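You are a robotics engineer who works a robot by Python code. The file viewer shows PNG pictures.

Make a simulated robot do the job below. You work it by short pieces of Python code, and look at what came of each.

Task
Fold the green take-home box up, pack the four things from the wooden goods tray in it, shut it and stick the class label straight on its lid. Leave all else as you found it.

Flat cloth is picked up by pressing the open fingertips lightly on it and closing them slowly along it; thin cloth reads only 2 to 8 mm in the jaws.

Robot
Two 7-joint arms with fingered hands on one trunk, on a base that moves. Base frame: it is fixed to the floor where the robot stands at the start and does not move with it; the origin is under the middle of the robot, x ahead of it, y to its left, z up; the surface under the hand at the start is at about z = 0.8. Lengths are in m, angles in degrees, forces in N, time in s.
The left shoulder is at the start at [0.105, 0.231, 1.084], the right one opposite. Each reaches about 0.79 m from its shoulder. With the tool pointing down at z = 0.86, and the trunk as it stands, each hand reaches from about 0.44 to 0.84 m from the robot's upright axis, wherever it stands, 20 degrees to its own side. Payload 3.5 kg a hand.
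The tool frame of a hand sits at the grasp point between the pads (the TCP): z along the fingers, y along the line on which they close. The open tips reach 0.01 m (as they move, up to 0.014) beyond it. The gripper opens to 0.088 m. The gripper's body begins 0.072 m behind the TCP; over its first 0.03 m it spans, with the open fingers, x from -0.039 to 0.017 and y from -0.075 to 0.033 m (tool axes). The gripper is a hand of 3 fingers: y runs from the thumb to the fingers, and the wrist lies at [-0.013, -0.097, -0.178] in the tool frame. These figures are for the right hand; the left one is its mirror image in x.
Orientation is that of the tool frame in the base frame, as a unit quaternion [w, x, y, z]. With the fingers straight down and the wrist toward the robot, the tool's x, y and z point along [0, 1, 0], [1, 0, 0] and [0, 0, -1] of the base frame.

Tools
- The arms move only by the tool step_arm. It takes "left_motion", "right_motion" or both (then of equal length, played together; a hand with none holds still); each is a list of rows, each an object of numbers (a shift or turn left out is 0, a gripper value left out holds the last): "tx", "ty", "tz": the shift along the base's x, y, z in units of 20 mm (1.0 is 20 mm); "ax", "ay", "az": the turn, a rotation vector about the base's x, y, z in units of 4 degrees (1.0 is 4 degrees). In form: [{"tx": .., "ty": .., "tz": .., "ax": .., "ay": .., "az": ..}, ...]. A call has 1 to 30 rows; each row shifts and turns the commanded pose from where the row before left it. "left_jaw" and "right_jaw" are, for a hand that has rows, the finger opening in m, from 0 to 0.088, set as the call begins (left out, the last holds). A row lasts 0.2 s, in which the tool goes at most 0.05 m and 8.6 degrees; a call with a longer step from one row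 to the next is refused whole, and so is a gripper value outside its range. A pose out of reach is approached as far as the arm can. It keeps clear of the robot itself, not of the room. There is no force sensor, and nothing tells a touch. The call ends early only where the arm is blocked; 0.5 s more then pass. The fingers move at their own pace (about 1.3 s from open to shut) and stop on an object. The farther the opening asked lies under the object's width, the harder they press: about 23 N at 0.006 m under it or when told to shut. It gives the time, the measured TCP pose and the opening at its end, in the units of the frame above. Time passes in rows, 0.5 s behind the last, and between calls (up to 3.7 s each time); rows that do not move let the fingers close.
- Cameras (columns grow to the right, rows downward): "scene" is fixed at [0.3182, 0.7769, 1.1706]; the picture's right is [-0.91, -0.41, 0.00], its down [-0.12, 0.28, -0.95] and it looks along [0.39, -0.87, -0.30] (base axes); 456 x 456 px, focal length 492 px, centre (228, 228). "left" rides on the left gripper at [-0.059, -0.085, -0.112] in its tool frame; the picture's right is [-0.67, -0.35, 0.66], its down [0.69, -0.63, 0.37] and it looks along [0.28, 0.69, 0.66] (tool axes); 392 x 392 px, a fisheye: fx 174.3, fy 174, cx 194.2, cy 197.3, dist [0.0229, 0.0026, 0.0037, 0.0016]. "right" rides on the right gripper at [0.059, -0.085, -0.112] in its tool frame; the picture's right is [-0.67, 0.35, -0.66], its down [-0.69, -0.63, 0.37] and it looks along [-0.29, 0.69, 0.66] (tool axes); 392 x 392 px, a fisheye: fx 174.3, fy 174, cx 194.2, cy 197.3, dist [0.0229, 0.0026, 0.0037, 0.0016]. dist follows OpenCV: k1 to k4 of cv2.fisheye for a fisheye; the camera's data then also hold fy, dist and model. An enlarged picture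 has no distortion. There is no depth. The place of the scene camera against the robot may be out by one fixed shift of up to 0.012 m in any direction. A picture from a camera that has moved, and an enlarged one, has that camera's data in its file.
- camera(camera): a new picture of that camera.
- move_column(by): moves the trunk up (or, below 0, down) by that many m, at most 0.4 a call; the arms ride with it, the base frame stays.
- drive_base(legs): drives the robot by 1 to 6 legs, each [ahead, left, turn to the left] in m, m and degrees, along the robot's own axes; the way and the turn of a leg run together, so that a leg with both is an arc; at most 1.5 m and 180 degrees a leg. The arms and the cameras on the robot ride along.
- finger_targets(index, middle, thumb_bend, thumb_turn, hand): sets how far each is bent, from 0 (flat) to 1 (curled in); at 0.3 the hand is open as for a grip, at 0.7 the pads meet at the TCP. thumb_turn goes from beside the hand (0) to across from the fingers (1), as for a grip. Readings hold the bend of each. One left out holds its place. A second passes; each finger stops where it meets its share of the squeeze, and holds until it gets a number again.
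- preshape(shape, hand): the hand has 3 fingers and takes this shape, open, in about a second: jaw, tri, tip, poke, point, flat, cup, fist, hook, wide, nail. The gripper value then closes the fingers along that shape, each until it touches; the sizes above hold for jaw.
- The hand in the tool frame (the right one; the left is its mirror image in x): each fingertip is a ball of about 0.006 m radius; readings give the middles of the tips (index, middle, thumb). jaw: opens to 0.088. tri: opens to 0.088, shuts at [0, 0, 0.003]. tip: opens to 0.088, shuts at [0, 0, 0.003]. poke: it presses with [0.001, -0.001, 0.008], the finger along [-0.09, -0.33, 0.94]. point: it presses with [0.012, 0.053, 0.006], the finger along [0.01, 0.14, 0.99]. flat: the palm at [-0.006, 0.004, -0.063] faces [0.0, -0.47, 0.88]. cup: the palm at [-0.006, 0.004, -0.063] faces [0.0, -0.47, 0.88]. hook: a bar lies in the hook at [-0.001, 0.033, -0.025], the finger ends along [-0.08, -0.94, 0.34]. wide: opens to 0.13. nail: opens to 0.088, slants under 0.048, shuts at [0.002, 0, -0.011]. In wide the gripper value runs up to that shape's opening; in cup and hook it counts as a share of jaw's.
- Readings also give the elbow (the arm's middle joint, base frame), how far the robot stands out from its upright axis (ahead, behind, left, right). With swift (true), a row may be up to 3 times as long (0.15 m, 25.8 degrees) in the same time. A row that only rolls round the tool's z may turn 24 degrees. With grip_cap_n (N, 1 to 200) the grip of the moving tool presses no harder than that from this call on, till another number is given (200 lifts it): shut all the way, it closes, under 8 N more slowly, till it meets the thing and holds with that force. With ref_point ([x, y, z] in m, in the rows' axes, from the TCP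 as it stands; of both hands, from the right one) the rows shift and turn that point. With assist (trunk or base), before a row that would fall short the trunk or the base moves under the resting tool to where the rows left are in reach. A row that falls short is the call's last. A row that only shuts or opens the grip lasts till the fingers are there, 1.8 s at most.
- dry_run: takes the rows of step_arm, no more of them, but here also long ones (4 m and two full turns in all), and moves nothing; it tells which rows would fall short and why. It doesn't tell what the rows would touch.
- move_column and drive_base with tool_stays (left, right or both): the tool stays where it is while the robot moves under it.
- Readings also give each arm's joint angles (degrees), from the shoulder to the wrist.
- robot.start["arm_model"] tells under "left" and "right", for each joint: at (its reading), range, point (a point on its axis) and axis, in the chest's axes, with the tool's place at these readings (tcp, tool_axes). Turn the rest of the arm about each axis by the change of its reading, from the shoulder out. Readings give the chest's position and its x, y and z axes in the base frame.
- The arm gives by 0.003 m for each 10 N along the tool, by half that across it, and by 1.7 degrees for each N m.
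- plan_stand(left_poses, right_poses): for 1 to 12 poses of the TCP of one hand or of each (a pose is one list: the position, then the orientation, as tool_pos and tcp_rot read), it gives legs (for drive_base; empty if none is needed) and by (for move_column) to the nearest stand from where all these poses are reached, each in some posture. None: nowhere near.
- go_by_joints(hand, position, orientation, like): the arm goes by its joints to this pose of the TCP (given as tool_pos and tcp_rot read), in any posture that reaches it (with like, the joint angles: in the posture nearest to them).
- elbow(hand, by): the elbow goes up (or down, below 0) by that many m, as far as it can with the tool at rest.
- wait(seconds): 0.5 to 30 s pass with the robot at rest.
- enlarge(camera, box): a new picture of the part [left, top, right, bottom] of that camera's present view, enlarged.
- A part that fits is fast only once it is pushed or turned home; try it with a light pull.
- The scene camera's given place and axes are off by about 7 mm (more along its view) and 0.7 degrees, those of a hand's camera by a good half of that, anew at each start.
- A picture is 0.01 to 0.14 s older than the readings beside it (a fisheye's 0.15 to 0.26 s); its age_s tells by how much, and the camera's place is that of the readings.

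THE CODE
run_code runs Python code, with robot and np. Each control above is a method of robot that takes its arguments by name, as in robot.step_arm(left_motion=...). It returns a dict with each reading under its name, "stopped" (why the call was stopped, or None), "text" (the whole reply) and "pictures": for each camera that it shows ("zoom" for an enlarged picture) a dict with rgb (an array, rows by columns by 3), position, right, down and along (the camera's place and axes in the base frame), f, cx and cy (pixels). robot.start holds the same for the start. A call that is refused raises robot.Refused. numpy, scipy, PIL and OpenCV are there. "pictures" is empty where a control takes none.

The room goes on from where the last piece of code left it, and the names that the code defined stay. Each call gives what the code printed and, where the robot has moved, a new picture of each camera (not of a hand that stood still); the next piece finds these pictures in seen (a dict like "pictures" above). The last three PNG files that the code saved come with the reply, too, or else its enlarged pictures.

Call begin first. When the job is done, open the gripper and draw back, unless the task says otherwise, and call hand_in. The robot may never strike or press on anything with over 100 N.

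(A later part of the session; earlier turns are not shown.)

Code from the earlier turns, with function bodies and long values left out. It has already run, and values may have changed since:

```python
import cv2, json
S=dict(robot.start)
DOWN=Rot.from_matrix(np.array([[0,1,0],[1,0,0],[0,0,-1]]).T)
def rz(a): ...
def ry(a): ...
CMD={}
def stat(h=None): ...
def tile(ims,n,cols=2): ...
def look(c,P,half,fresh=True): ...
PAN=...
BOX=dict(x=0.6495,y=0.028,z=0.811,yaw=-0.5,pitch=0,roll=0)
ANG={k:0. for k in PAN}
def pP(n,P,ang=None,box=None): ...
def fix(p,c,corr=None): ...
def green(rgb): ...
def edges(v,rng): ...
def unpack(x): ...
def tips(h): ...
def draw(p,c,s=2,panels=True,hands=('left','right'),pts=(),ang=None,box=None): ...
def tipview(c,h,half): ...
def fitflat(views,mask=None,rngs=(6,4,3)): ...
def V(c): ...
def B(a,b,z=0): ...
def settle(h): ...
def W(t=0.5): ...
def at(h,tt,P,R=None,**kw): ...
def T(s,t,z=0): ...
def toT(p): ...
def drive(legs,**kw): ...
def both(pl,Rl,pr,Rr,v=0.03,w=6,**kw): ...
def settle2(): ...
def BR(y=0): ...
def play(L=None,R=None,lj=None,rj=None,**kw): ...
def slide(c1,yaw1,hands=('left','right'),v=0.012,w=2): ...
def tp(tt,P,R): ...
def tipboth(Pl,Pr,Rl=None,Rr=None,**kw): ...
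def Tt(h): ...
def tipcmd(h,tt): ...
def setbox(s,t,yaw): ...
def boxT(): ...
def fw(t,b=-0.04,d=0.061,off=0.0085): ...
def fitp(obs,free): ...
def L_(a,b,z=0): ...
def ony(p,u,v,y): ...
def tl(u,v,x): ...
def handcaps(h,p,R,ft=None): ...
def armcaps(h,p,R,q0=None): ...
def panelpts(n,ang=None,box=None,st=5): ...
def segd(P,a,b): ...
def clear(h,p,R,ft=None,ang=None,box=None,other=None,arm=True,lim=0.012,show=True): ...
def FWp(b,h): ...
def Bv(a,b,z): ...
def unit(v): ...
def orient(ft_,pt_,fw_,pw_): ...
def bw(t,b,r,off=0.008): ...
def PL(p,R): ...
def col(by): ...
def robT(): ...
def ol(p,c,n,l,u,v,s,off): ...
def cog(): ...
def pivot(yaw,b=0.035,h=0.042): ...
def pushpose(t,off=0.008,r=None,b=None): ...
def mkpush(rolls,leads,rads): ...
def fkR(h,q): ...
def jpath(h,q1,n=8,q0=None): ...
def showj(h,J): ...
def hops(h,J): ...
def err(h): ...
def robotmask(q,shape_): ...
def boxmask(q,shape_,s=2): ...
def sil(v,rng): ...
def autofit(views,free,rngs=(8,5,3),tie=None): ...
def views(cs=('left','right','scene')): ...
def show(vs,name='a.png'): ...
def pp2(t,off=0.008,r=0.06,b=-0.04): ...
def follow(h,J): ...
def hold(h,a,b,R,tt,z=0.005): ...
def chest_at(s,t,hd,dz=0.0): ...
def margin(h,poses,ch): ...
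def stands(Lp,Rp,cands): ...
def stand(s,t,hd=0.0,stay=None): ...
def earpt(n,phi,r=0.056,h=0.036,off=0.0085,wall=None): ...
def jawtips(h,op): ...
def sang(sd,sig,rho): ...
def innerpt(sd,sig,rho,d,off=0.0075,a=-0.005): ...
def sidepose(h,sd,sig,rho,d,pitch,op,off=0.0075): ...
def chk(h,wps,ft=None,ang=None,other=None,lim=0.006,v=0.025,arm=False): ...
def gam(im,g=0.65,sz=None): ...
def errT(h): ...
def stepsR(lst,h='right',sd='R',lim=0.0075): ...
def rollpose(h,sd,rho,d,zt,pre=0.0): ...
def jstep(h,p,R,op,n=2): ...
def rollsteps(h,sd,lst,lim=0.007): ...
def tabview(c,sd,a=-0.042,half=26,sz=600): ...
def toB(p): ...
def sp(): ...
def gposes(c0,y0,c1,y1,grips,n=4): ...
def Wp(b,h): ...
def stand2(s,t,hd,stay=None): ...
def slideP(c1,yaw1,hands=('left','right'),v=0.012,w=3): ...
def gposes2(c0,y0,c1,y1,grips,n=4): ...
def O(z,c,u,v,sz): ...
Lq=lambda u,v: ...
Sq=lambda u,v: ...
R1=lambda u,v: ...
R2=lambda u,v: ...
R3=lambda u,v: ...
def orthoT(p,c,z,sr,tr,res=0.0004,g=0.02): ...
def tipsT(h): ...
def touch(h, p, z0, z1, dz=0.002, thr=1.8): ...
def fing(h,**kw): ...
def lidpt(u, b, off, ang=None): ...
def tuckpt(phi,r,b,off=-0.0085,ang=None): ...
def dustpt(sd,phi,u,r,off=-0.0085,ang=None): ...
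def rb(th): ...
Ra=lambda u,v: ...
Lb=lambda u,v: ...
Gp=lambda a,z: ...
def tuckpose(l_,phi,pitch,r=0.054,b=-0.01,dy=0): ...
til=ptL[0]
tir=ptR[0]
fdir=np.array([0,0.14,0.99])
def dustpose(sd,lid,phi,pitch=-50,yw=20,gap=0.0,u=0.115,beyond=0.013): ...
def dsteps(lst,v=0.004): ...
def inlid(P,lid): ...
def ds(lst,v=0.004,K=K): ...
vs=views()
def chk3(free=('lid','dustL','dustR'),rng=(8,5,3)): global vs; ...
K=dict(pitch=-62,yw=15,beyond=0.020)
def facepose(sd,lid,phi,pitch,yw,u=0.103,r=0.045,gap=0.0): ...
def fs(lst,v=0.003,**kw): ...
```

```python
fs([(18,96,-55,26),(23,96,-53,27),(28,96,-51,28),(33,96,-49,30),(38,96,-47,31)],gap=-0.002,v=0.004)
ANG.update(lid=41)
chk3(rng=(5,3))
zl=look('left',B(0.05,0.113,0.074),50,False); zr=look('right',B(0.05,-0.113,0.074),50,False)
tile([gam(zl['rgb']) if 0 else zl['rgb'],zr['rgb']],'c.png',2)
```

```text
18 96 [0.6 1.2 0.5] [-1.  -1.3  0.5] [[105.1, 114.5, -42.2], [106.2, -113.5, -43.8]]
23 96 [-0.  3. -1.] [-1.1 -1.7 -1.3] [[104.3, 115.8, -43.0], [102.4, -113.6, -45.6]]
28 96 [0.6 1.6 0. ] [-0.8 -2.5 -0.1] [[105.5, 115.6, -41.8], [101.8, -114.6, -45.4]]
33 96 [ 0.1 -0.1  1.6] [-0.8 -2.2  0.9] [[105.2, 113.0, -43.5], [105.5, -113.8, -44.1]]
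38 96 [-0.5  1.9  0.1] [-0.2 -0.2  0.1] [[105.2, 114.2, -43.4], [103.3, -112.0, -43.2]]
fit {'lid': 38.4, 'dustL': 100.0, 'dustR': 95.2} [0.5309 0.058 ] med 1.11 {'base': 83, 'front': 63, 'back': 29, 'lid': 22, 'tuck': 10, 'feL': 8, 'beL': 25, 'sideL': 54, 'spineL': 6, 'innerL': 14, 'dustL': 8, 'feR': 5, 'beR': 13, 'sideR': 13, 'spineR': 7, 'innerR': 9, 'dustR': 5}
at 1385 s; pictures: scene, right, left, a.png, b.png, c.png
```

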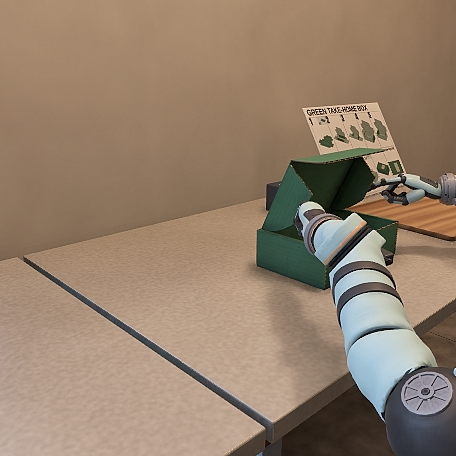

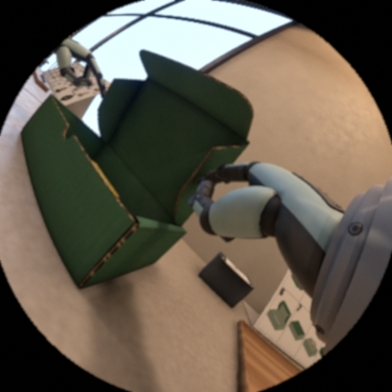

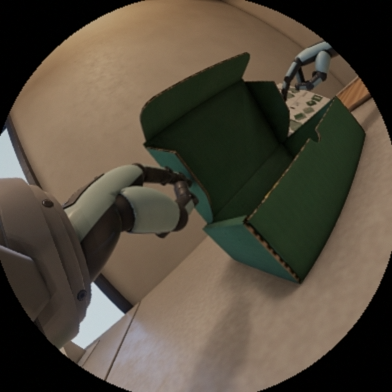

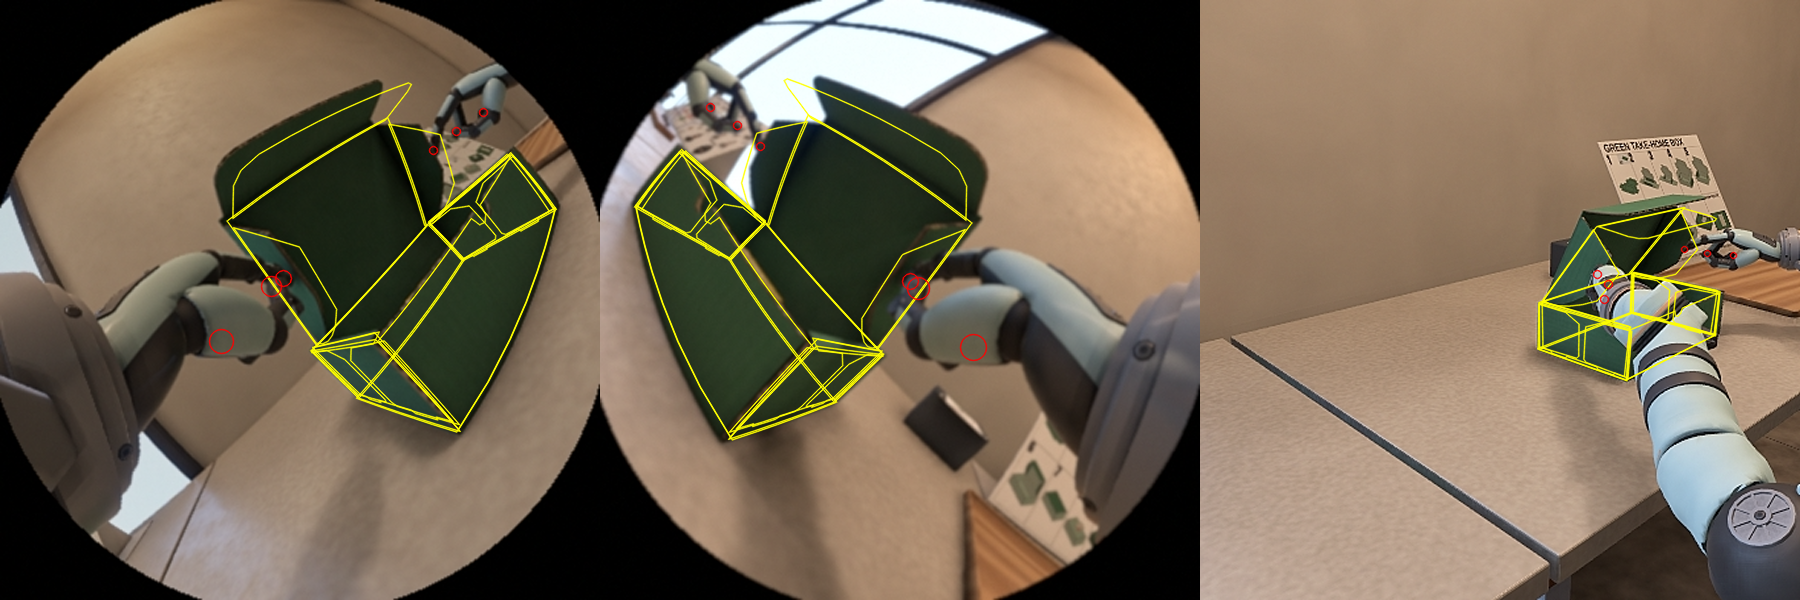

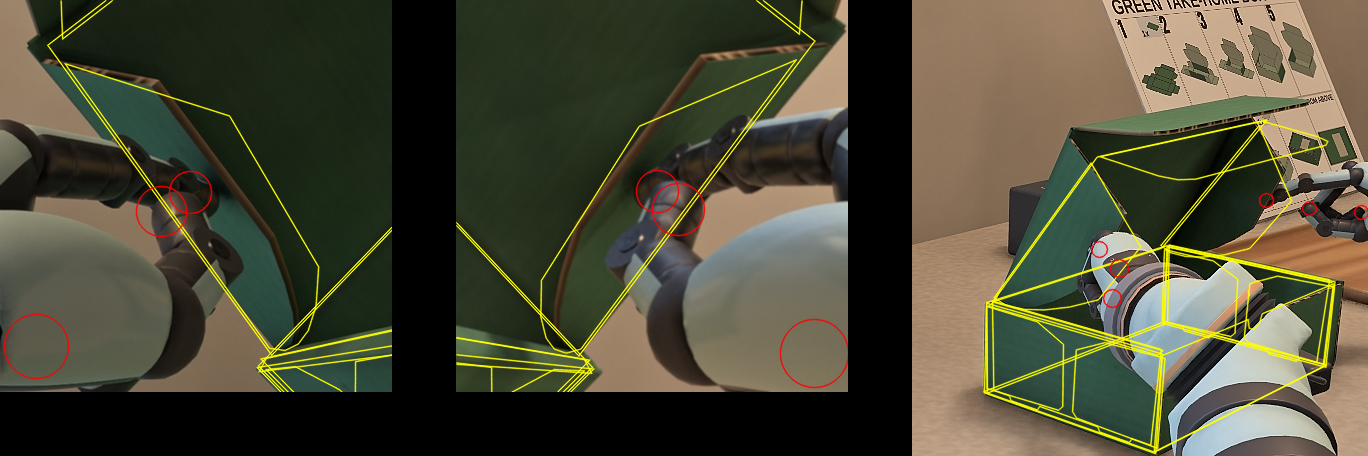

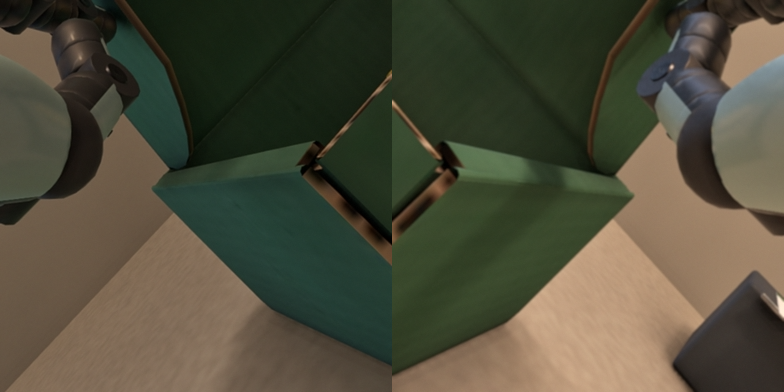

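```python
ANG.update(lid=28,dustL=95,dustR=95)
autofit(vs,['lid'],(5,3)); autofit(vs,['lid','dustL','dustR'],(4,3)); show(vs)
zl=look('left',B(0.065,0.113,0.076),24,False); zr=look('right',B(0.065,-0.113,0.076),24,False)
zl2=look('left',B(0.065,-0.113,0.076),28,False); zr2=look('right',B(0.065,0.113,0.076),28,False)
zs=look('scene',B(0.06,0.113,0.08),25,False); zs2=look('scene',B(0.06,-0.113,0.08),25,False)
tile([cv2.resize(gam(z['rgb']),(520,520),interpolation=cv2.INTER_CUBIC) for z in (zl,zr,zs,zr2,zl2,zs2)],'c.png',3)
print([inlid(tips(h)[0],ANG['lid']).tolist() for h in ('left','right')])
```

```text
fit {'lid': 28.3} [0.5309 0.058 ] med 1.06 {'base': 83, 'front': 63, 'back': 29, 'lid': 39, 'tuck': 57, 'feL': 8, 'beL': 25, 'sideL': 55, 'spineL': 5, 'innerL': 15, 'dustL': 16, 'feR': 5, 'beR': 14, 'sideR': 16, 'spineR': 10, 'innerR': 12, 'dustR': 20}
fit {'lid': 28.2, 'dustL': 154.7, 'dustR': 95.5} [0.5309 0.058 ] med 0.98 {'base': 83, 'front': 63, 'back': 29, 'lid': 39, 'tuck': 57, 'feL': 8, 'beL': 25, 'sideL': 55, 'spineL': 5, 'innerL': 15, 'dustL': 16, 'feR': 5, 'beR': 14, 'sideR': 16, 'spineR': 10, 'innerR': 12, 'dustR': 20}
[[96.3, 114.2, -60.6], [94.5, -112.0, -60.1]]
at 1385 s; pictures: a.png, c.png
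```

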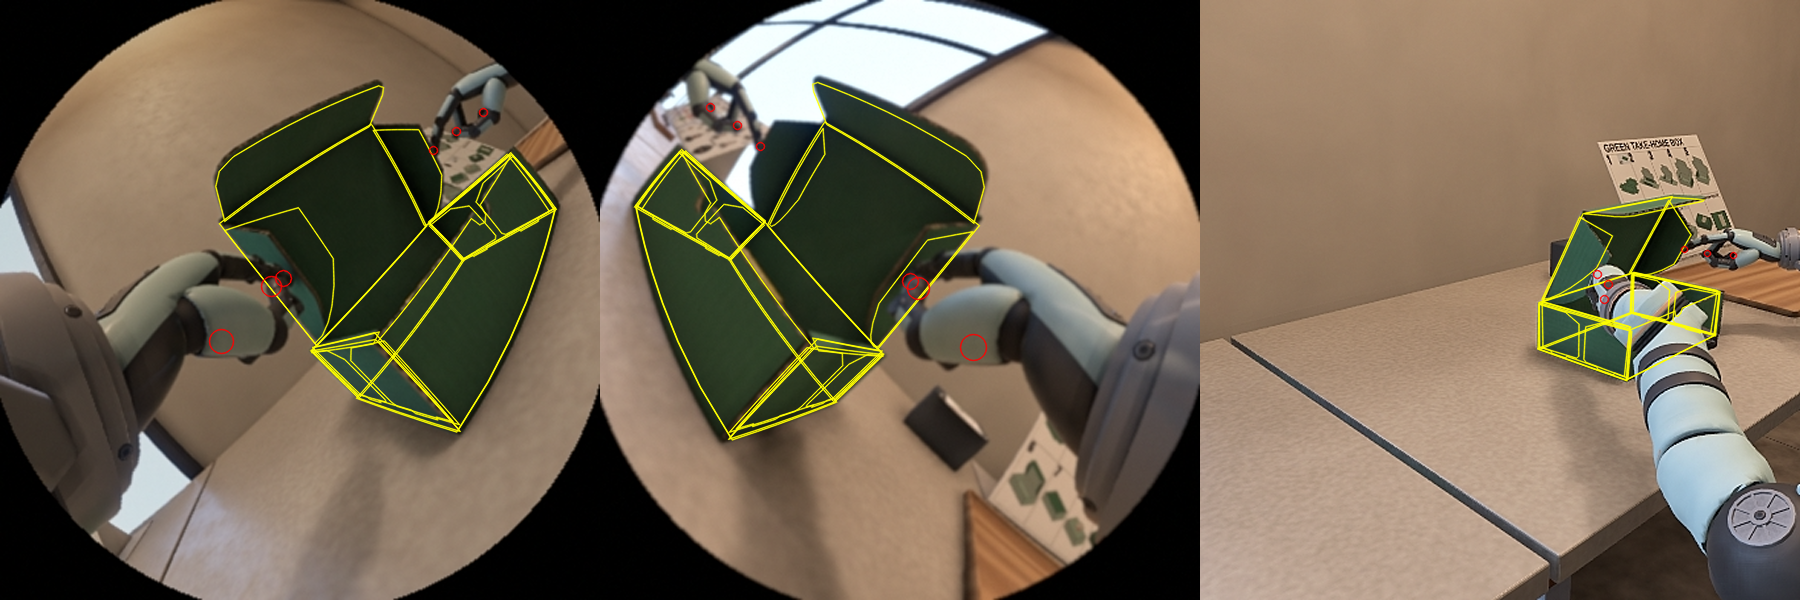

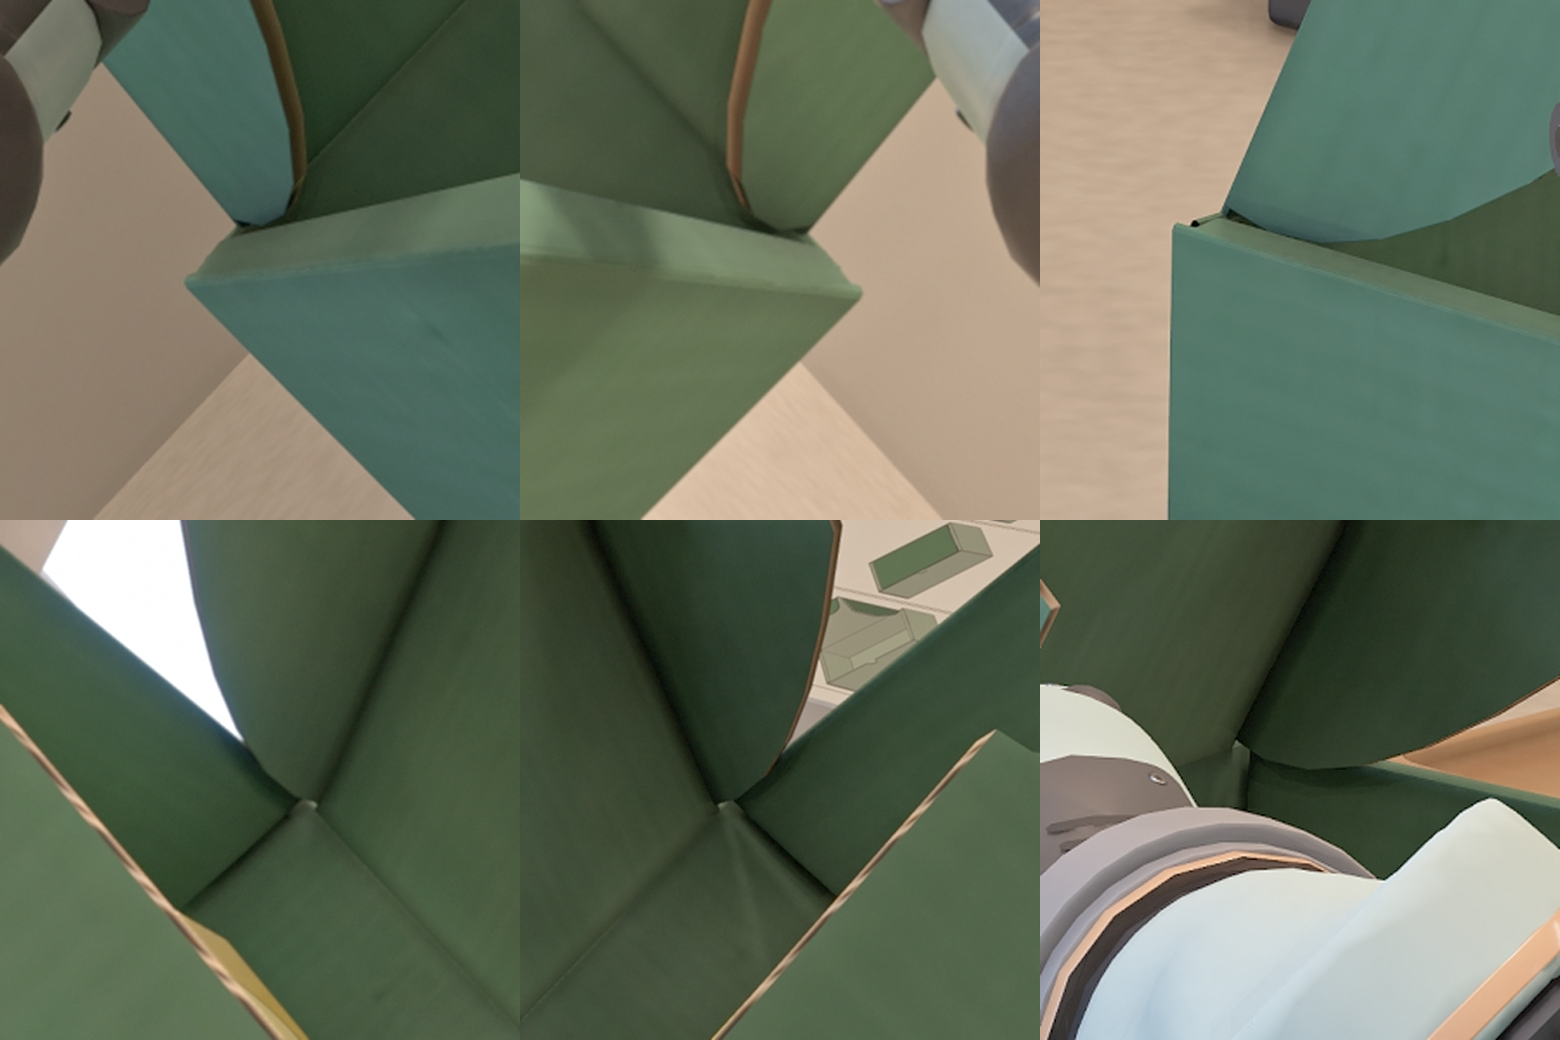

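```python
ANG.update(lid=28,dustL=95,dustR=95)
kw=dict(u=0.0965,r=0.058,gap=-0.002)
a=facepose('L',28,96,-47,31,**kw); print(np.round(Bv(1,0,0)@(a[0]-CMD['left'][0])*1000,1),np.round((a[0]-CMD['left'][0])*1000,1))
fs([(25,96,-48,31),(22,96,-49,31),(22,100,-49,32),(22,104,-49,33),(26,104,-48,33),(30,104,-47,33),(34,104,-46,33)],v=0.003,**kw)
ANG.update(lid=33,dustL=104,dustR=104)
chk3(free=['lid'],rng=(8,5,3))
```

```text
2.6 [ 1.9 -2.2  4.5]
25 96 [-1.3  2.7  0.6] [-1.8 -2.3  0.1] [[98.7, 114.4, -57.8], [97.4, -114.0, -58.2]]
22 96 [-0.3  1.4 -0.6] [-1.5 -2.2 -0.7] [[97.1, 113.0, -57.3], [97.9, -112.9, -58.6]]
22 100 [ 0.3  0.6 -1.5] [-0.  -1.2 -0.1] [[97.6, 107.2, -55.0], [96.3, -108.9, -56.2]]
22 104 [ 0.6  0.6 -0.9] [-0.4 -1.2  0.4] [[96.7, 104.3, -55.8], [96.9, -104.4, -56.7]]
26 104 [0.2 1.4 0.5] [-0.6 -1.6  0.2] [[98.0, 105.1, -55.6], [97.7, -104.1, -54.7]]
30 104 [ 0.4  2.1 -0.8] [-2.  -0.8  0.5] [[96.1, 105.8, -54.6], [98.7, -103.2, -55.9]]
34 104 [-1.3  1.   0.2] [-1.7 -1.3  1. ] [[97.8, 104.7, -55.7], [99.0, -103.2, -56.1]]
fit {'lid': 25.6} [0.5309 0.058 ] med 1.06 {'base': 52, 'front': 26, 'back': 26, 'lid': 22, 'tuck': 50, 'feL': 5, 'beL': 23, 'sideL': 57, 'spineL': 10, 'innerL': 15, 'dustL': 8, 'feR': 3, 'beR': 15, 'sideR': 13, 'spineR': 11, 'innerR': 12, 'dustR': 6}
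at 1392 s; pictures: scene, right, left, a.png, b.png
```

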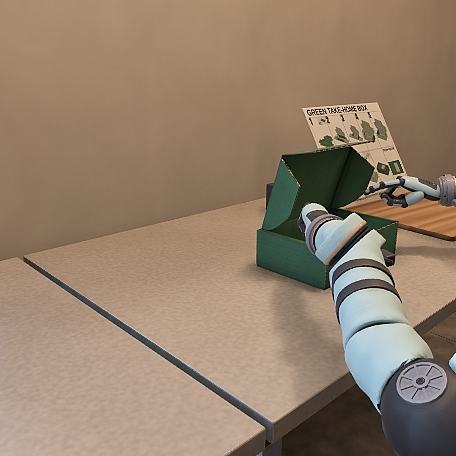

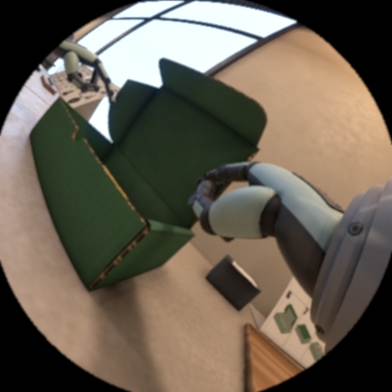

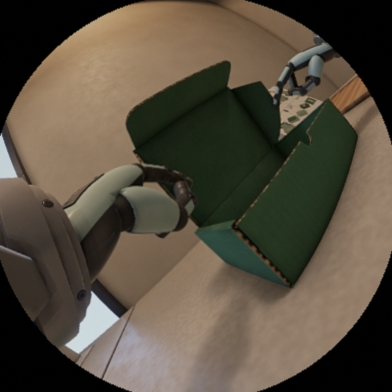

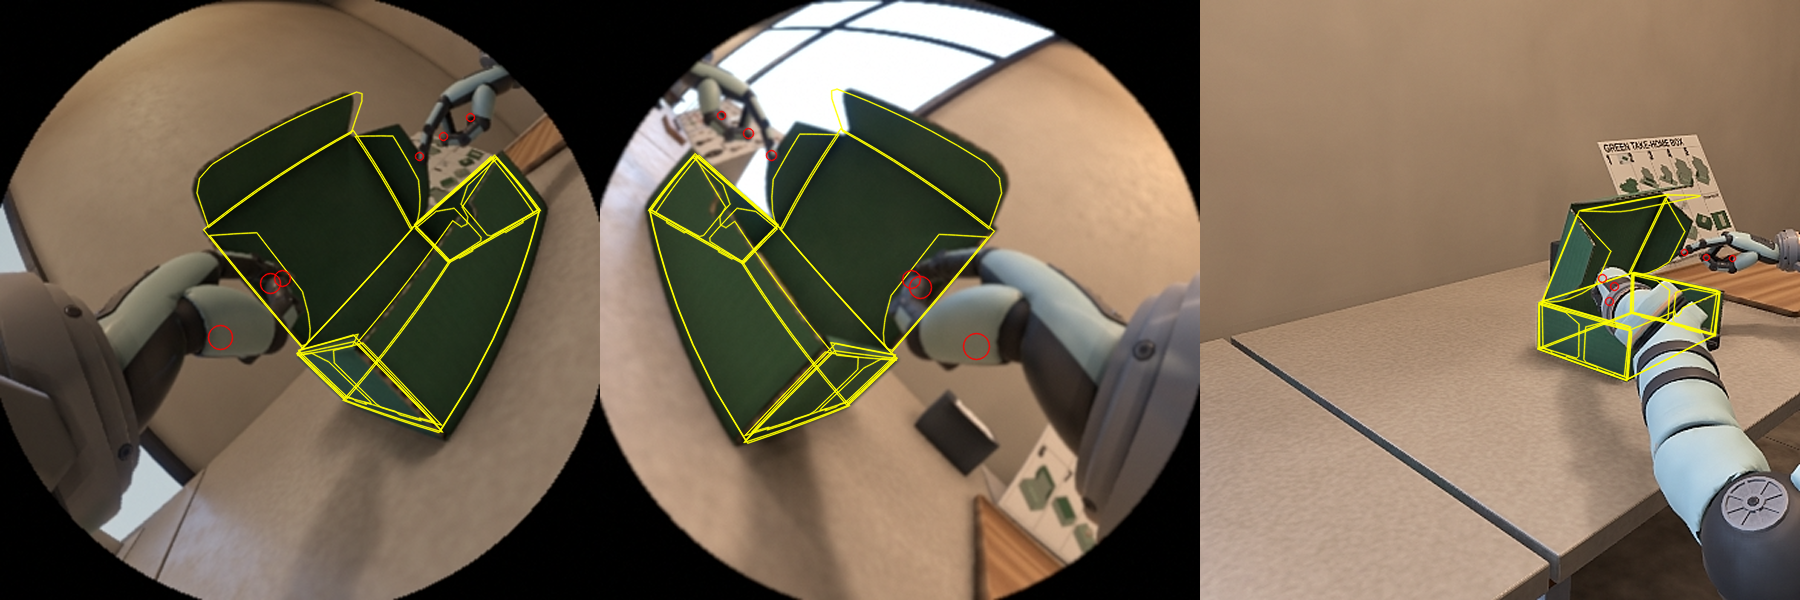

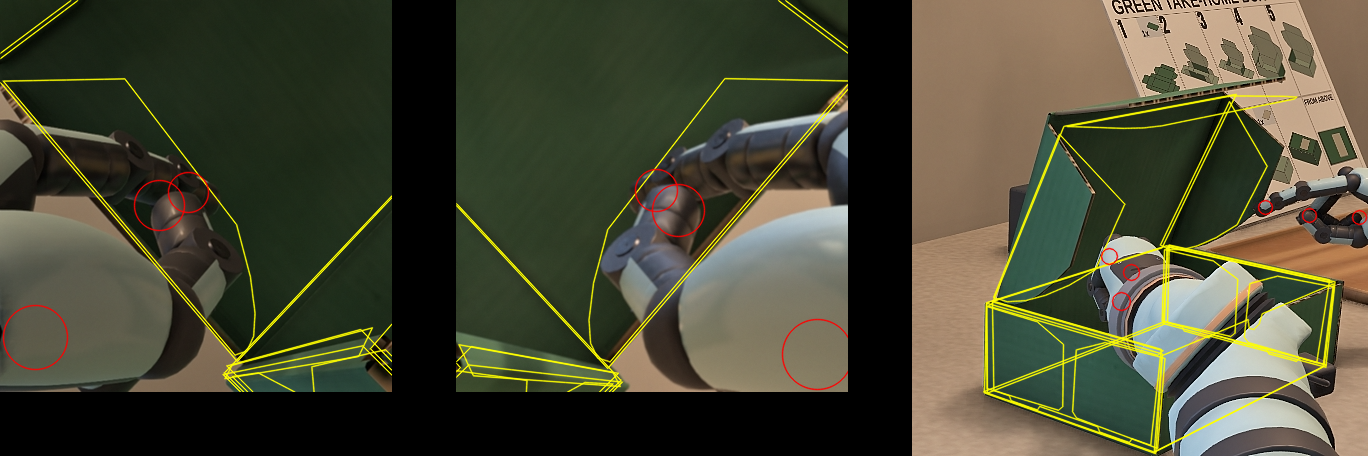

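```python
ANG.update(lid=21,dustL=70,dustR=70)
autofit(vs,['lid','dustL','dustR'],(6,4,3)); show(vs)
zl=look('left',B(0.065,0.113,0.076),24,False); zr=look('right',B(0.065,-0.113,0.076),24,False)
zl2=look('left',B(0.065,-0.113,0.076),28,False); zr2=look('right',B(0.065,0.113,0.076),28,False)
zs=look('scene',B(0.06,0.113,0.08),25,False); zs2=look('scene',B(0.06,-0.113,0.08),25,False)
tile([cv2.resize(gam(z['rgb']),(520,520),interpolation=cv2.INTER_CUBIC) for z in (zl,zr,zs,zr2,zl2,zs2)],'c.png',3)
print([inlid(tips(h)[0],ANG['lid']).tolist() for h in ('left','right')])
for n in ['sideL','spineL','innerL','lid','back']: print(n,PAN[n][:3],np.round(np.array(PAN[n][3],float),1).tolist())
```

```text
fit {'lid': 24.0, 'dustL': 86.7, 'dustR': 81.0} [0.5309 0.058 ] med 1.11 {'base': 52, 'front': 26, 'back': 26, 'lid': 29, 'tuck': 46, 'feL': 5, 'beL': 23, 'sideL': 57, 'spineL': 10, 'innerL': 15, 'dustL': 20, 'feR': 3, 'beR': 15, 'sideR': 13, 'spineR': 11, 'innerR': 12, 'dustR': 20}
[[86.5, 104.7, -71.9], [87.7, -103.2, -72.5]]
sideL ('base', (np.float64(0.0), np.float64(121.6425)), (0, 1)) [[-78.9, 121.6], [-78.9, 194.3], [78.9, 194.3], [78.9, 121.6]]
spineL ('sideL', (np.float64(0.0), np.float64(194.3301)), (0, 1)) [[-76.0, 194.3], [-76.0, 200.8], [76.0, 200.8], [76.0, 194.3]]
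innerL ('spineL', (np.float64(0.0), np.float64(200.78459999999998)), (0, 1)) [[-75.8, 200.8], [-72.3, 272.1], [-56.6, 272.1], [-54.6, 275.6], [-28.8, 275.6], [-26.8, 272.1], [26.8, 272.1], [28.8, 275.6], [54.6, 275.6], [56.6, 272.1], [72.3, 272.1], [75.8, 200.8]]
lid ('back', (np.float64(151.13459999999998), np.float64(0.0)), (1, 0)) [[151.1, -111.7], [304.9, -111.7], [304.9, 111.7], [151.1, 111.7]]
back ('base', (np.float64(78.447), np.float64(0.0)), (1, 0)) [[78.4, -119.2], [151.1, -119.2], [151.1, 119.2], [78.4, 119.2]]
at 1392 s; pictures: a.png, c.png
```

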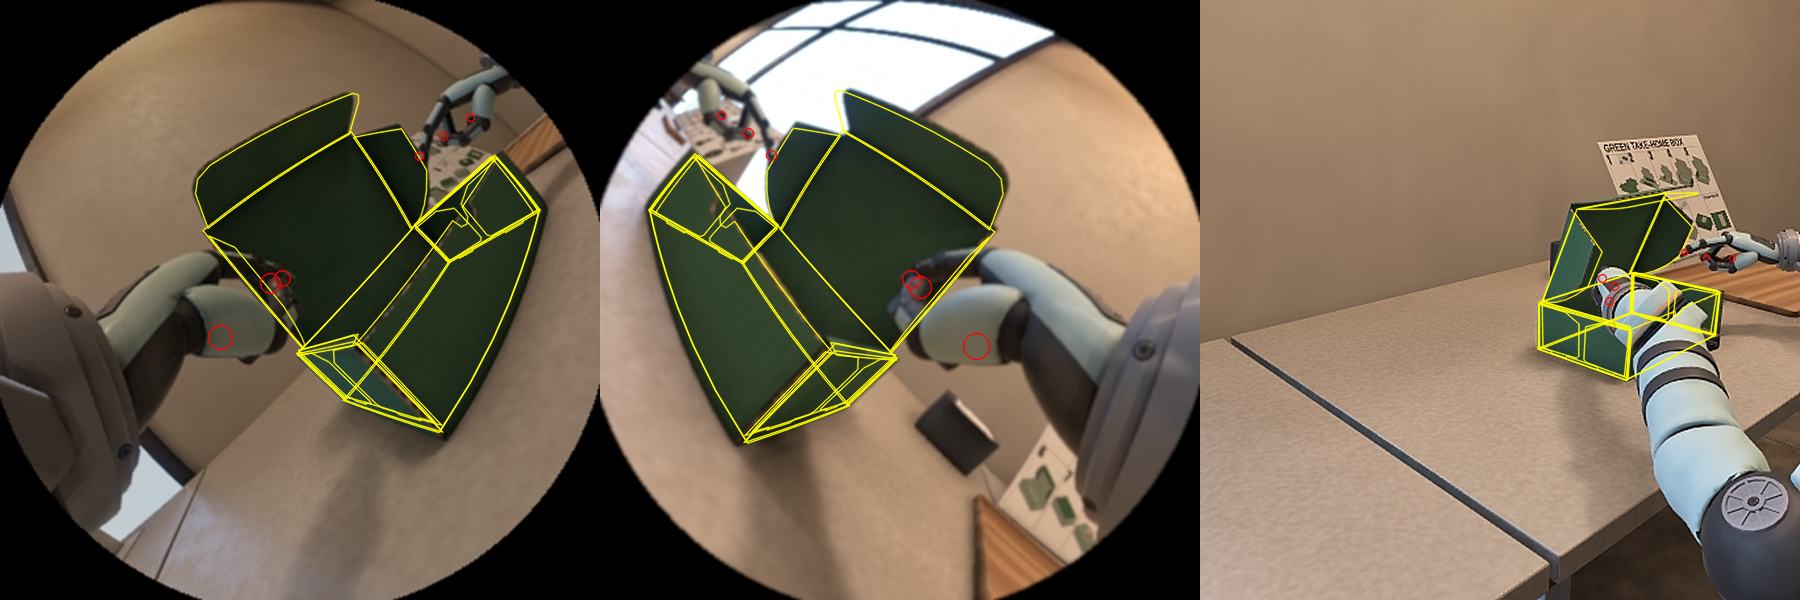

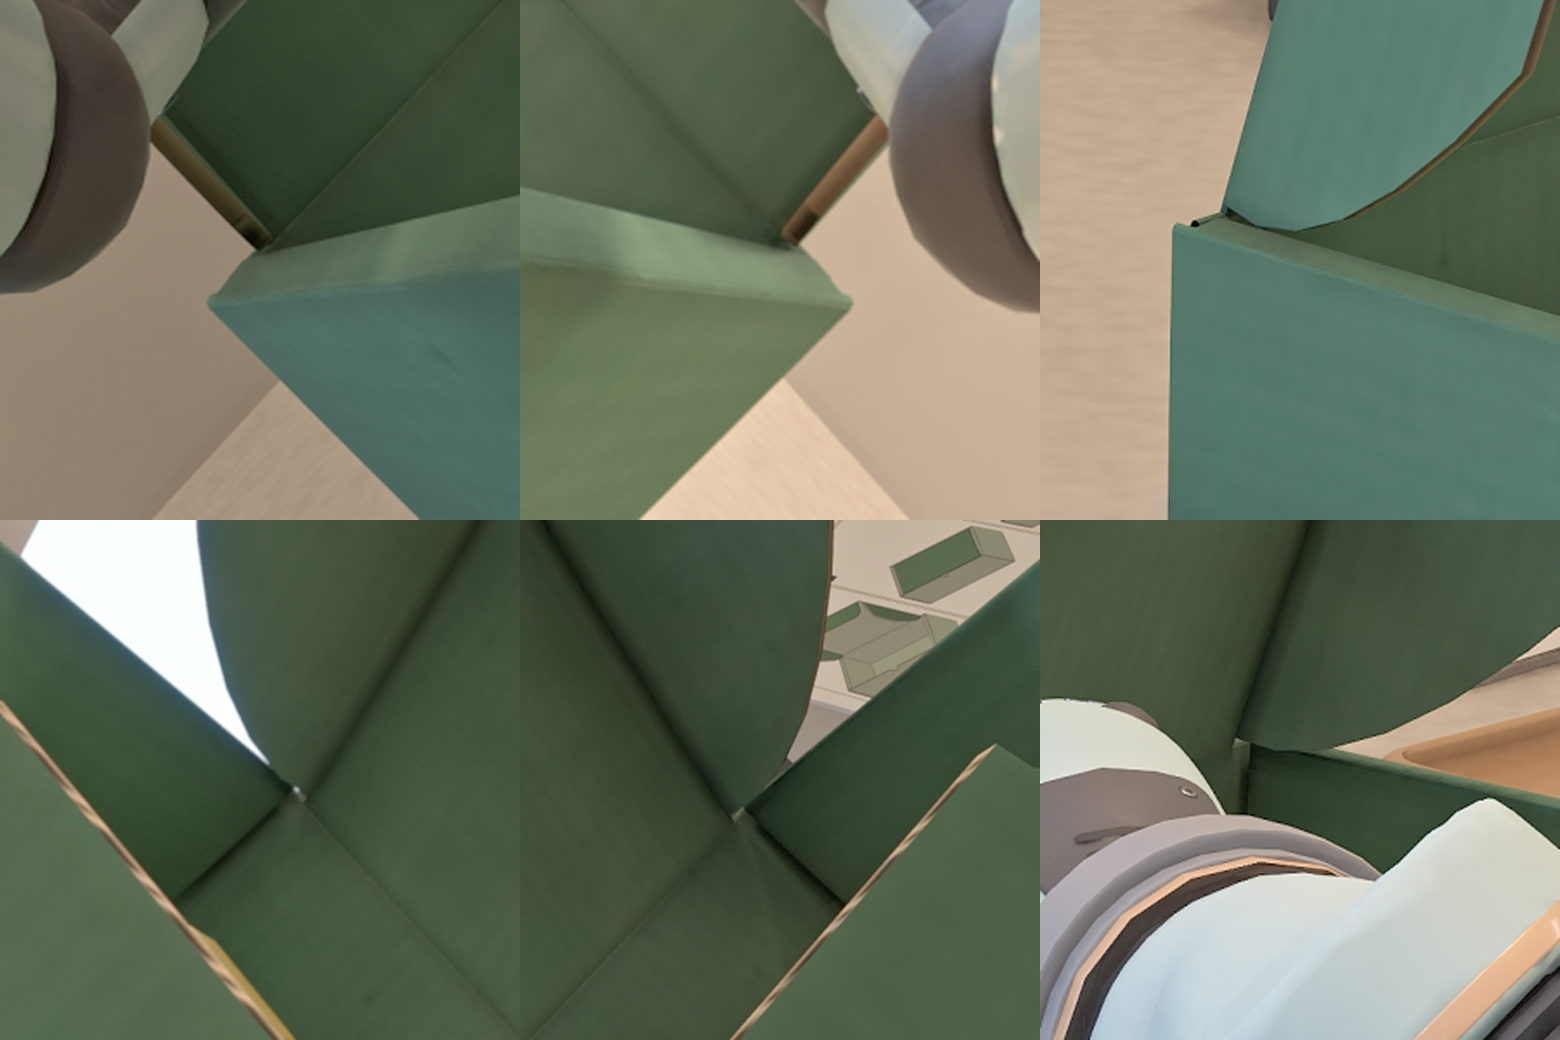

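```python
ANG.update(lid=22,dustL=80,dustR=80)
both(CMD['left'][0]+Bv(-0.025,0.012,0.003),None,CMD['right'][0]+Bv(-0.025,-0.012,0.003),None,v=0.008)
both(CMD['left'][0]+Bv(-0.01,0.07,0.03),None,CMD['right'][0]+Bv(-0.01,-0.07,0.03),None,v=0.015)
vs=views(); autofit(vs,['lid','dustL','dustR'],(6,4,3)); autofit(vs,['x','y','yaw','lid','dustL','dustR'],(3,)); show(vs); stat()
```

```text
fit {'lid': 23.2, 'dustL': 91.5, 'dustR': 88.8} [0.5309 0.058 ] med 1.3 {'base': 94, 'front': 64, 'back': 29, 'lid': 54, 'tuck': 37, 'feL': 10, 'beL': 25, 'sideL': 65, 'spineL': 11, 'innerL': 16, 'dustL': 39, 'feR': 11, 'beR': 12, 'sideR': 38, 'spineR': 10, 'innerR': 13, 'dustR': 26}
fit {'x': 0.5099, 'y': -0.1537, 'yaw': -22.1, 'lid': 23.1, 'dustL': 92.9, 'dustR': 92.8} [0.5294 0.0577] med 1.15 {'base': 94, 'front': 64, 'back': 29, 'lid': 53, 'tuck': 37, 'feL': 10, 'beL': 25, 'sideL': 64, 'spineL': 11, 'innerL': 15, 'dustL': 37, 'feR': 11, 'beR': 12, 'sideR': 38, 'spineR': 10, 'innerR': 13, 'dustR': 26}
left pos [0.5161 0.0773 0.9212] err mm [-0.5  2.  -0.3] rot err [0.1 0.1 0.1] open 0.0001 point q [34.9, 70.7, -24.7, 116.9, 33.3, -18.0, 48.2]
right pos [ 0.3588 -0.327   0.9203] err mm [-0.3 -2.6  0.1] rot err [-0.   0.1 -0.4] open 0.0 point q [49.2, 84.2, -47.9, 117.2, -25.4, -15.9, 116.2]
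at 1395 s; pictures: scene, right, left, a.png
```

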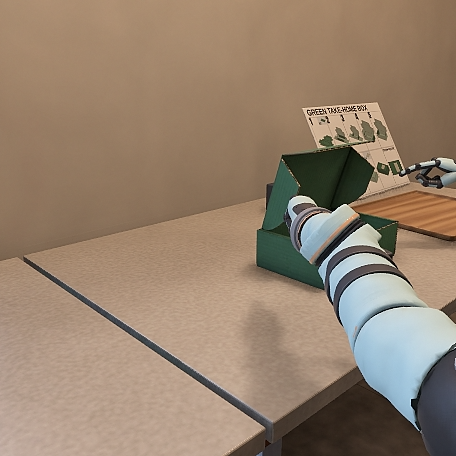

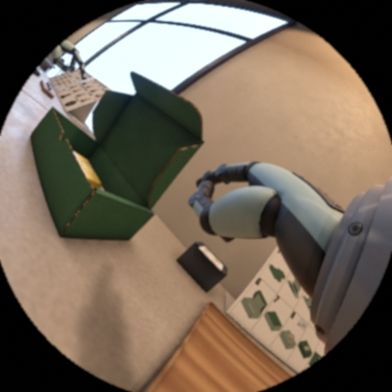

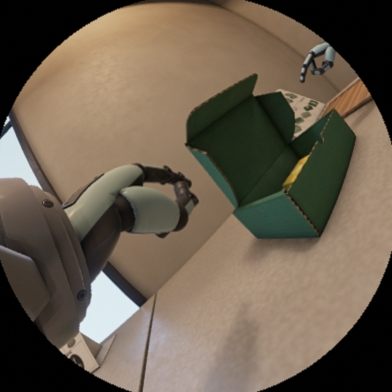

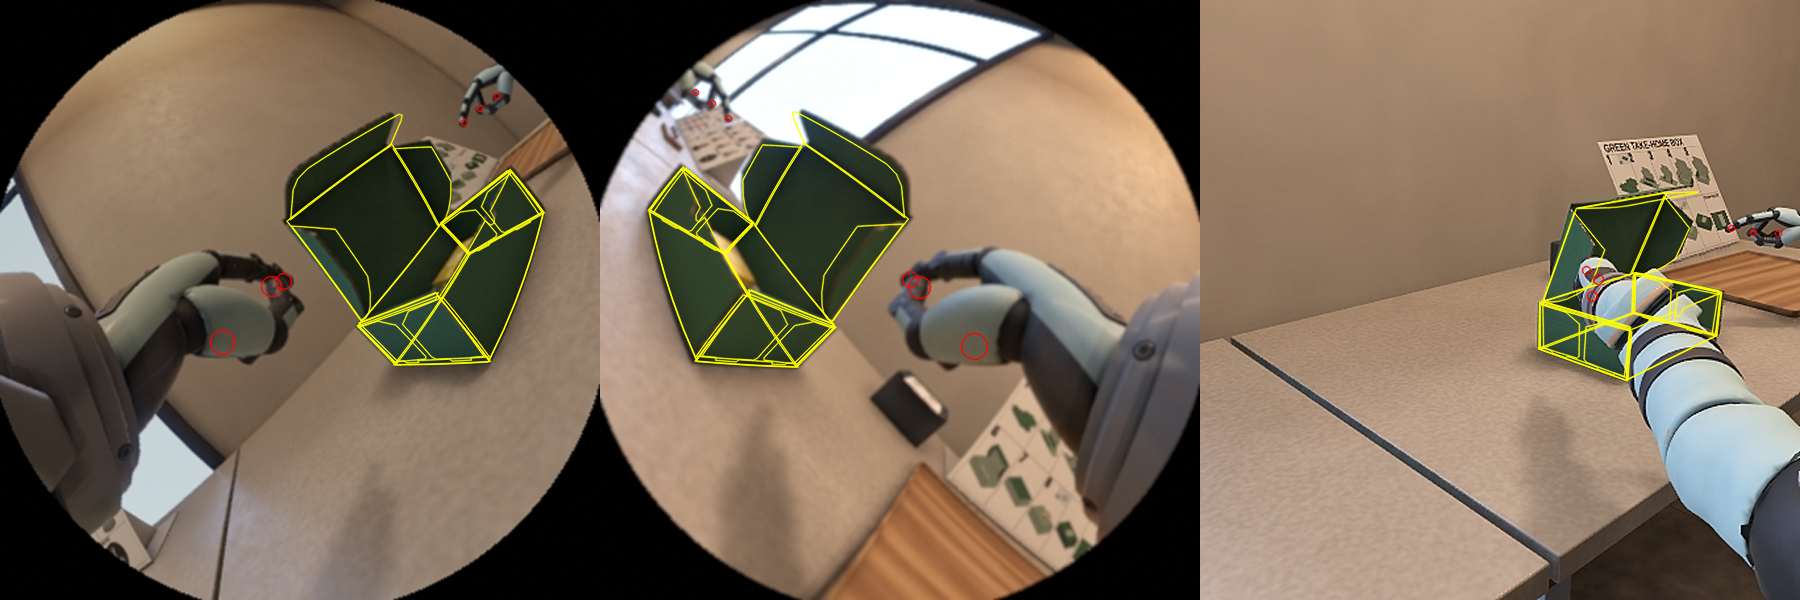

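```python
ANG.update(lid=22,dustL=80,dustR=80)
ims=[]
for c,sd in (('left','L'),('right','R'),('scene','L'),('right','L'),('left','R'),('scene','R')):
    z=look(c,dustpt(sd,80,0.1,0.035,0),36,False); z=dict(z,rgb=gam(z['rgb']))
    pts=[dustpt(sd,ph,uu,0.063,0) for ph in (60,70,80,90) for uu in (0.124,0.068)]
    ims.append(cv2.resize(draw(z,c,1.4,panels=['lid','dust'+sd],hands=(),pts=pts),(540,540)))
tile(ims,'c.png',3)
```

```text
at 1395 s; pictures: c.png
```

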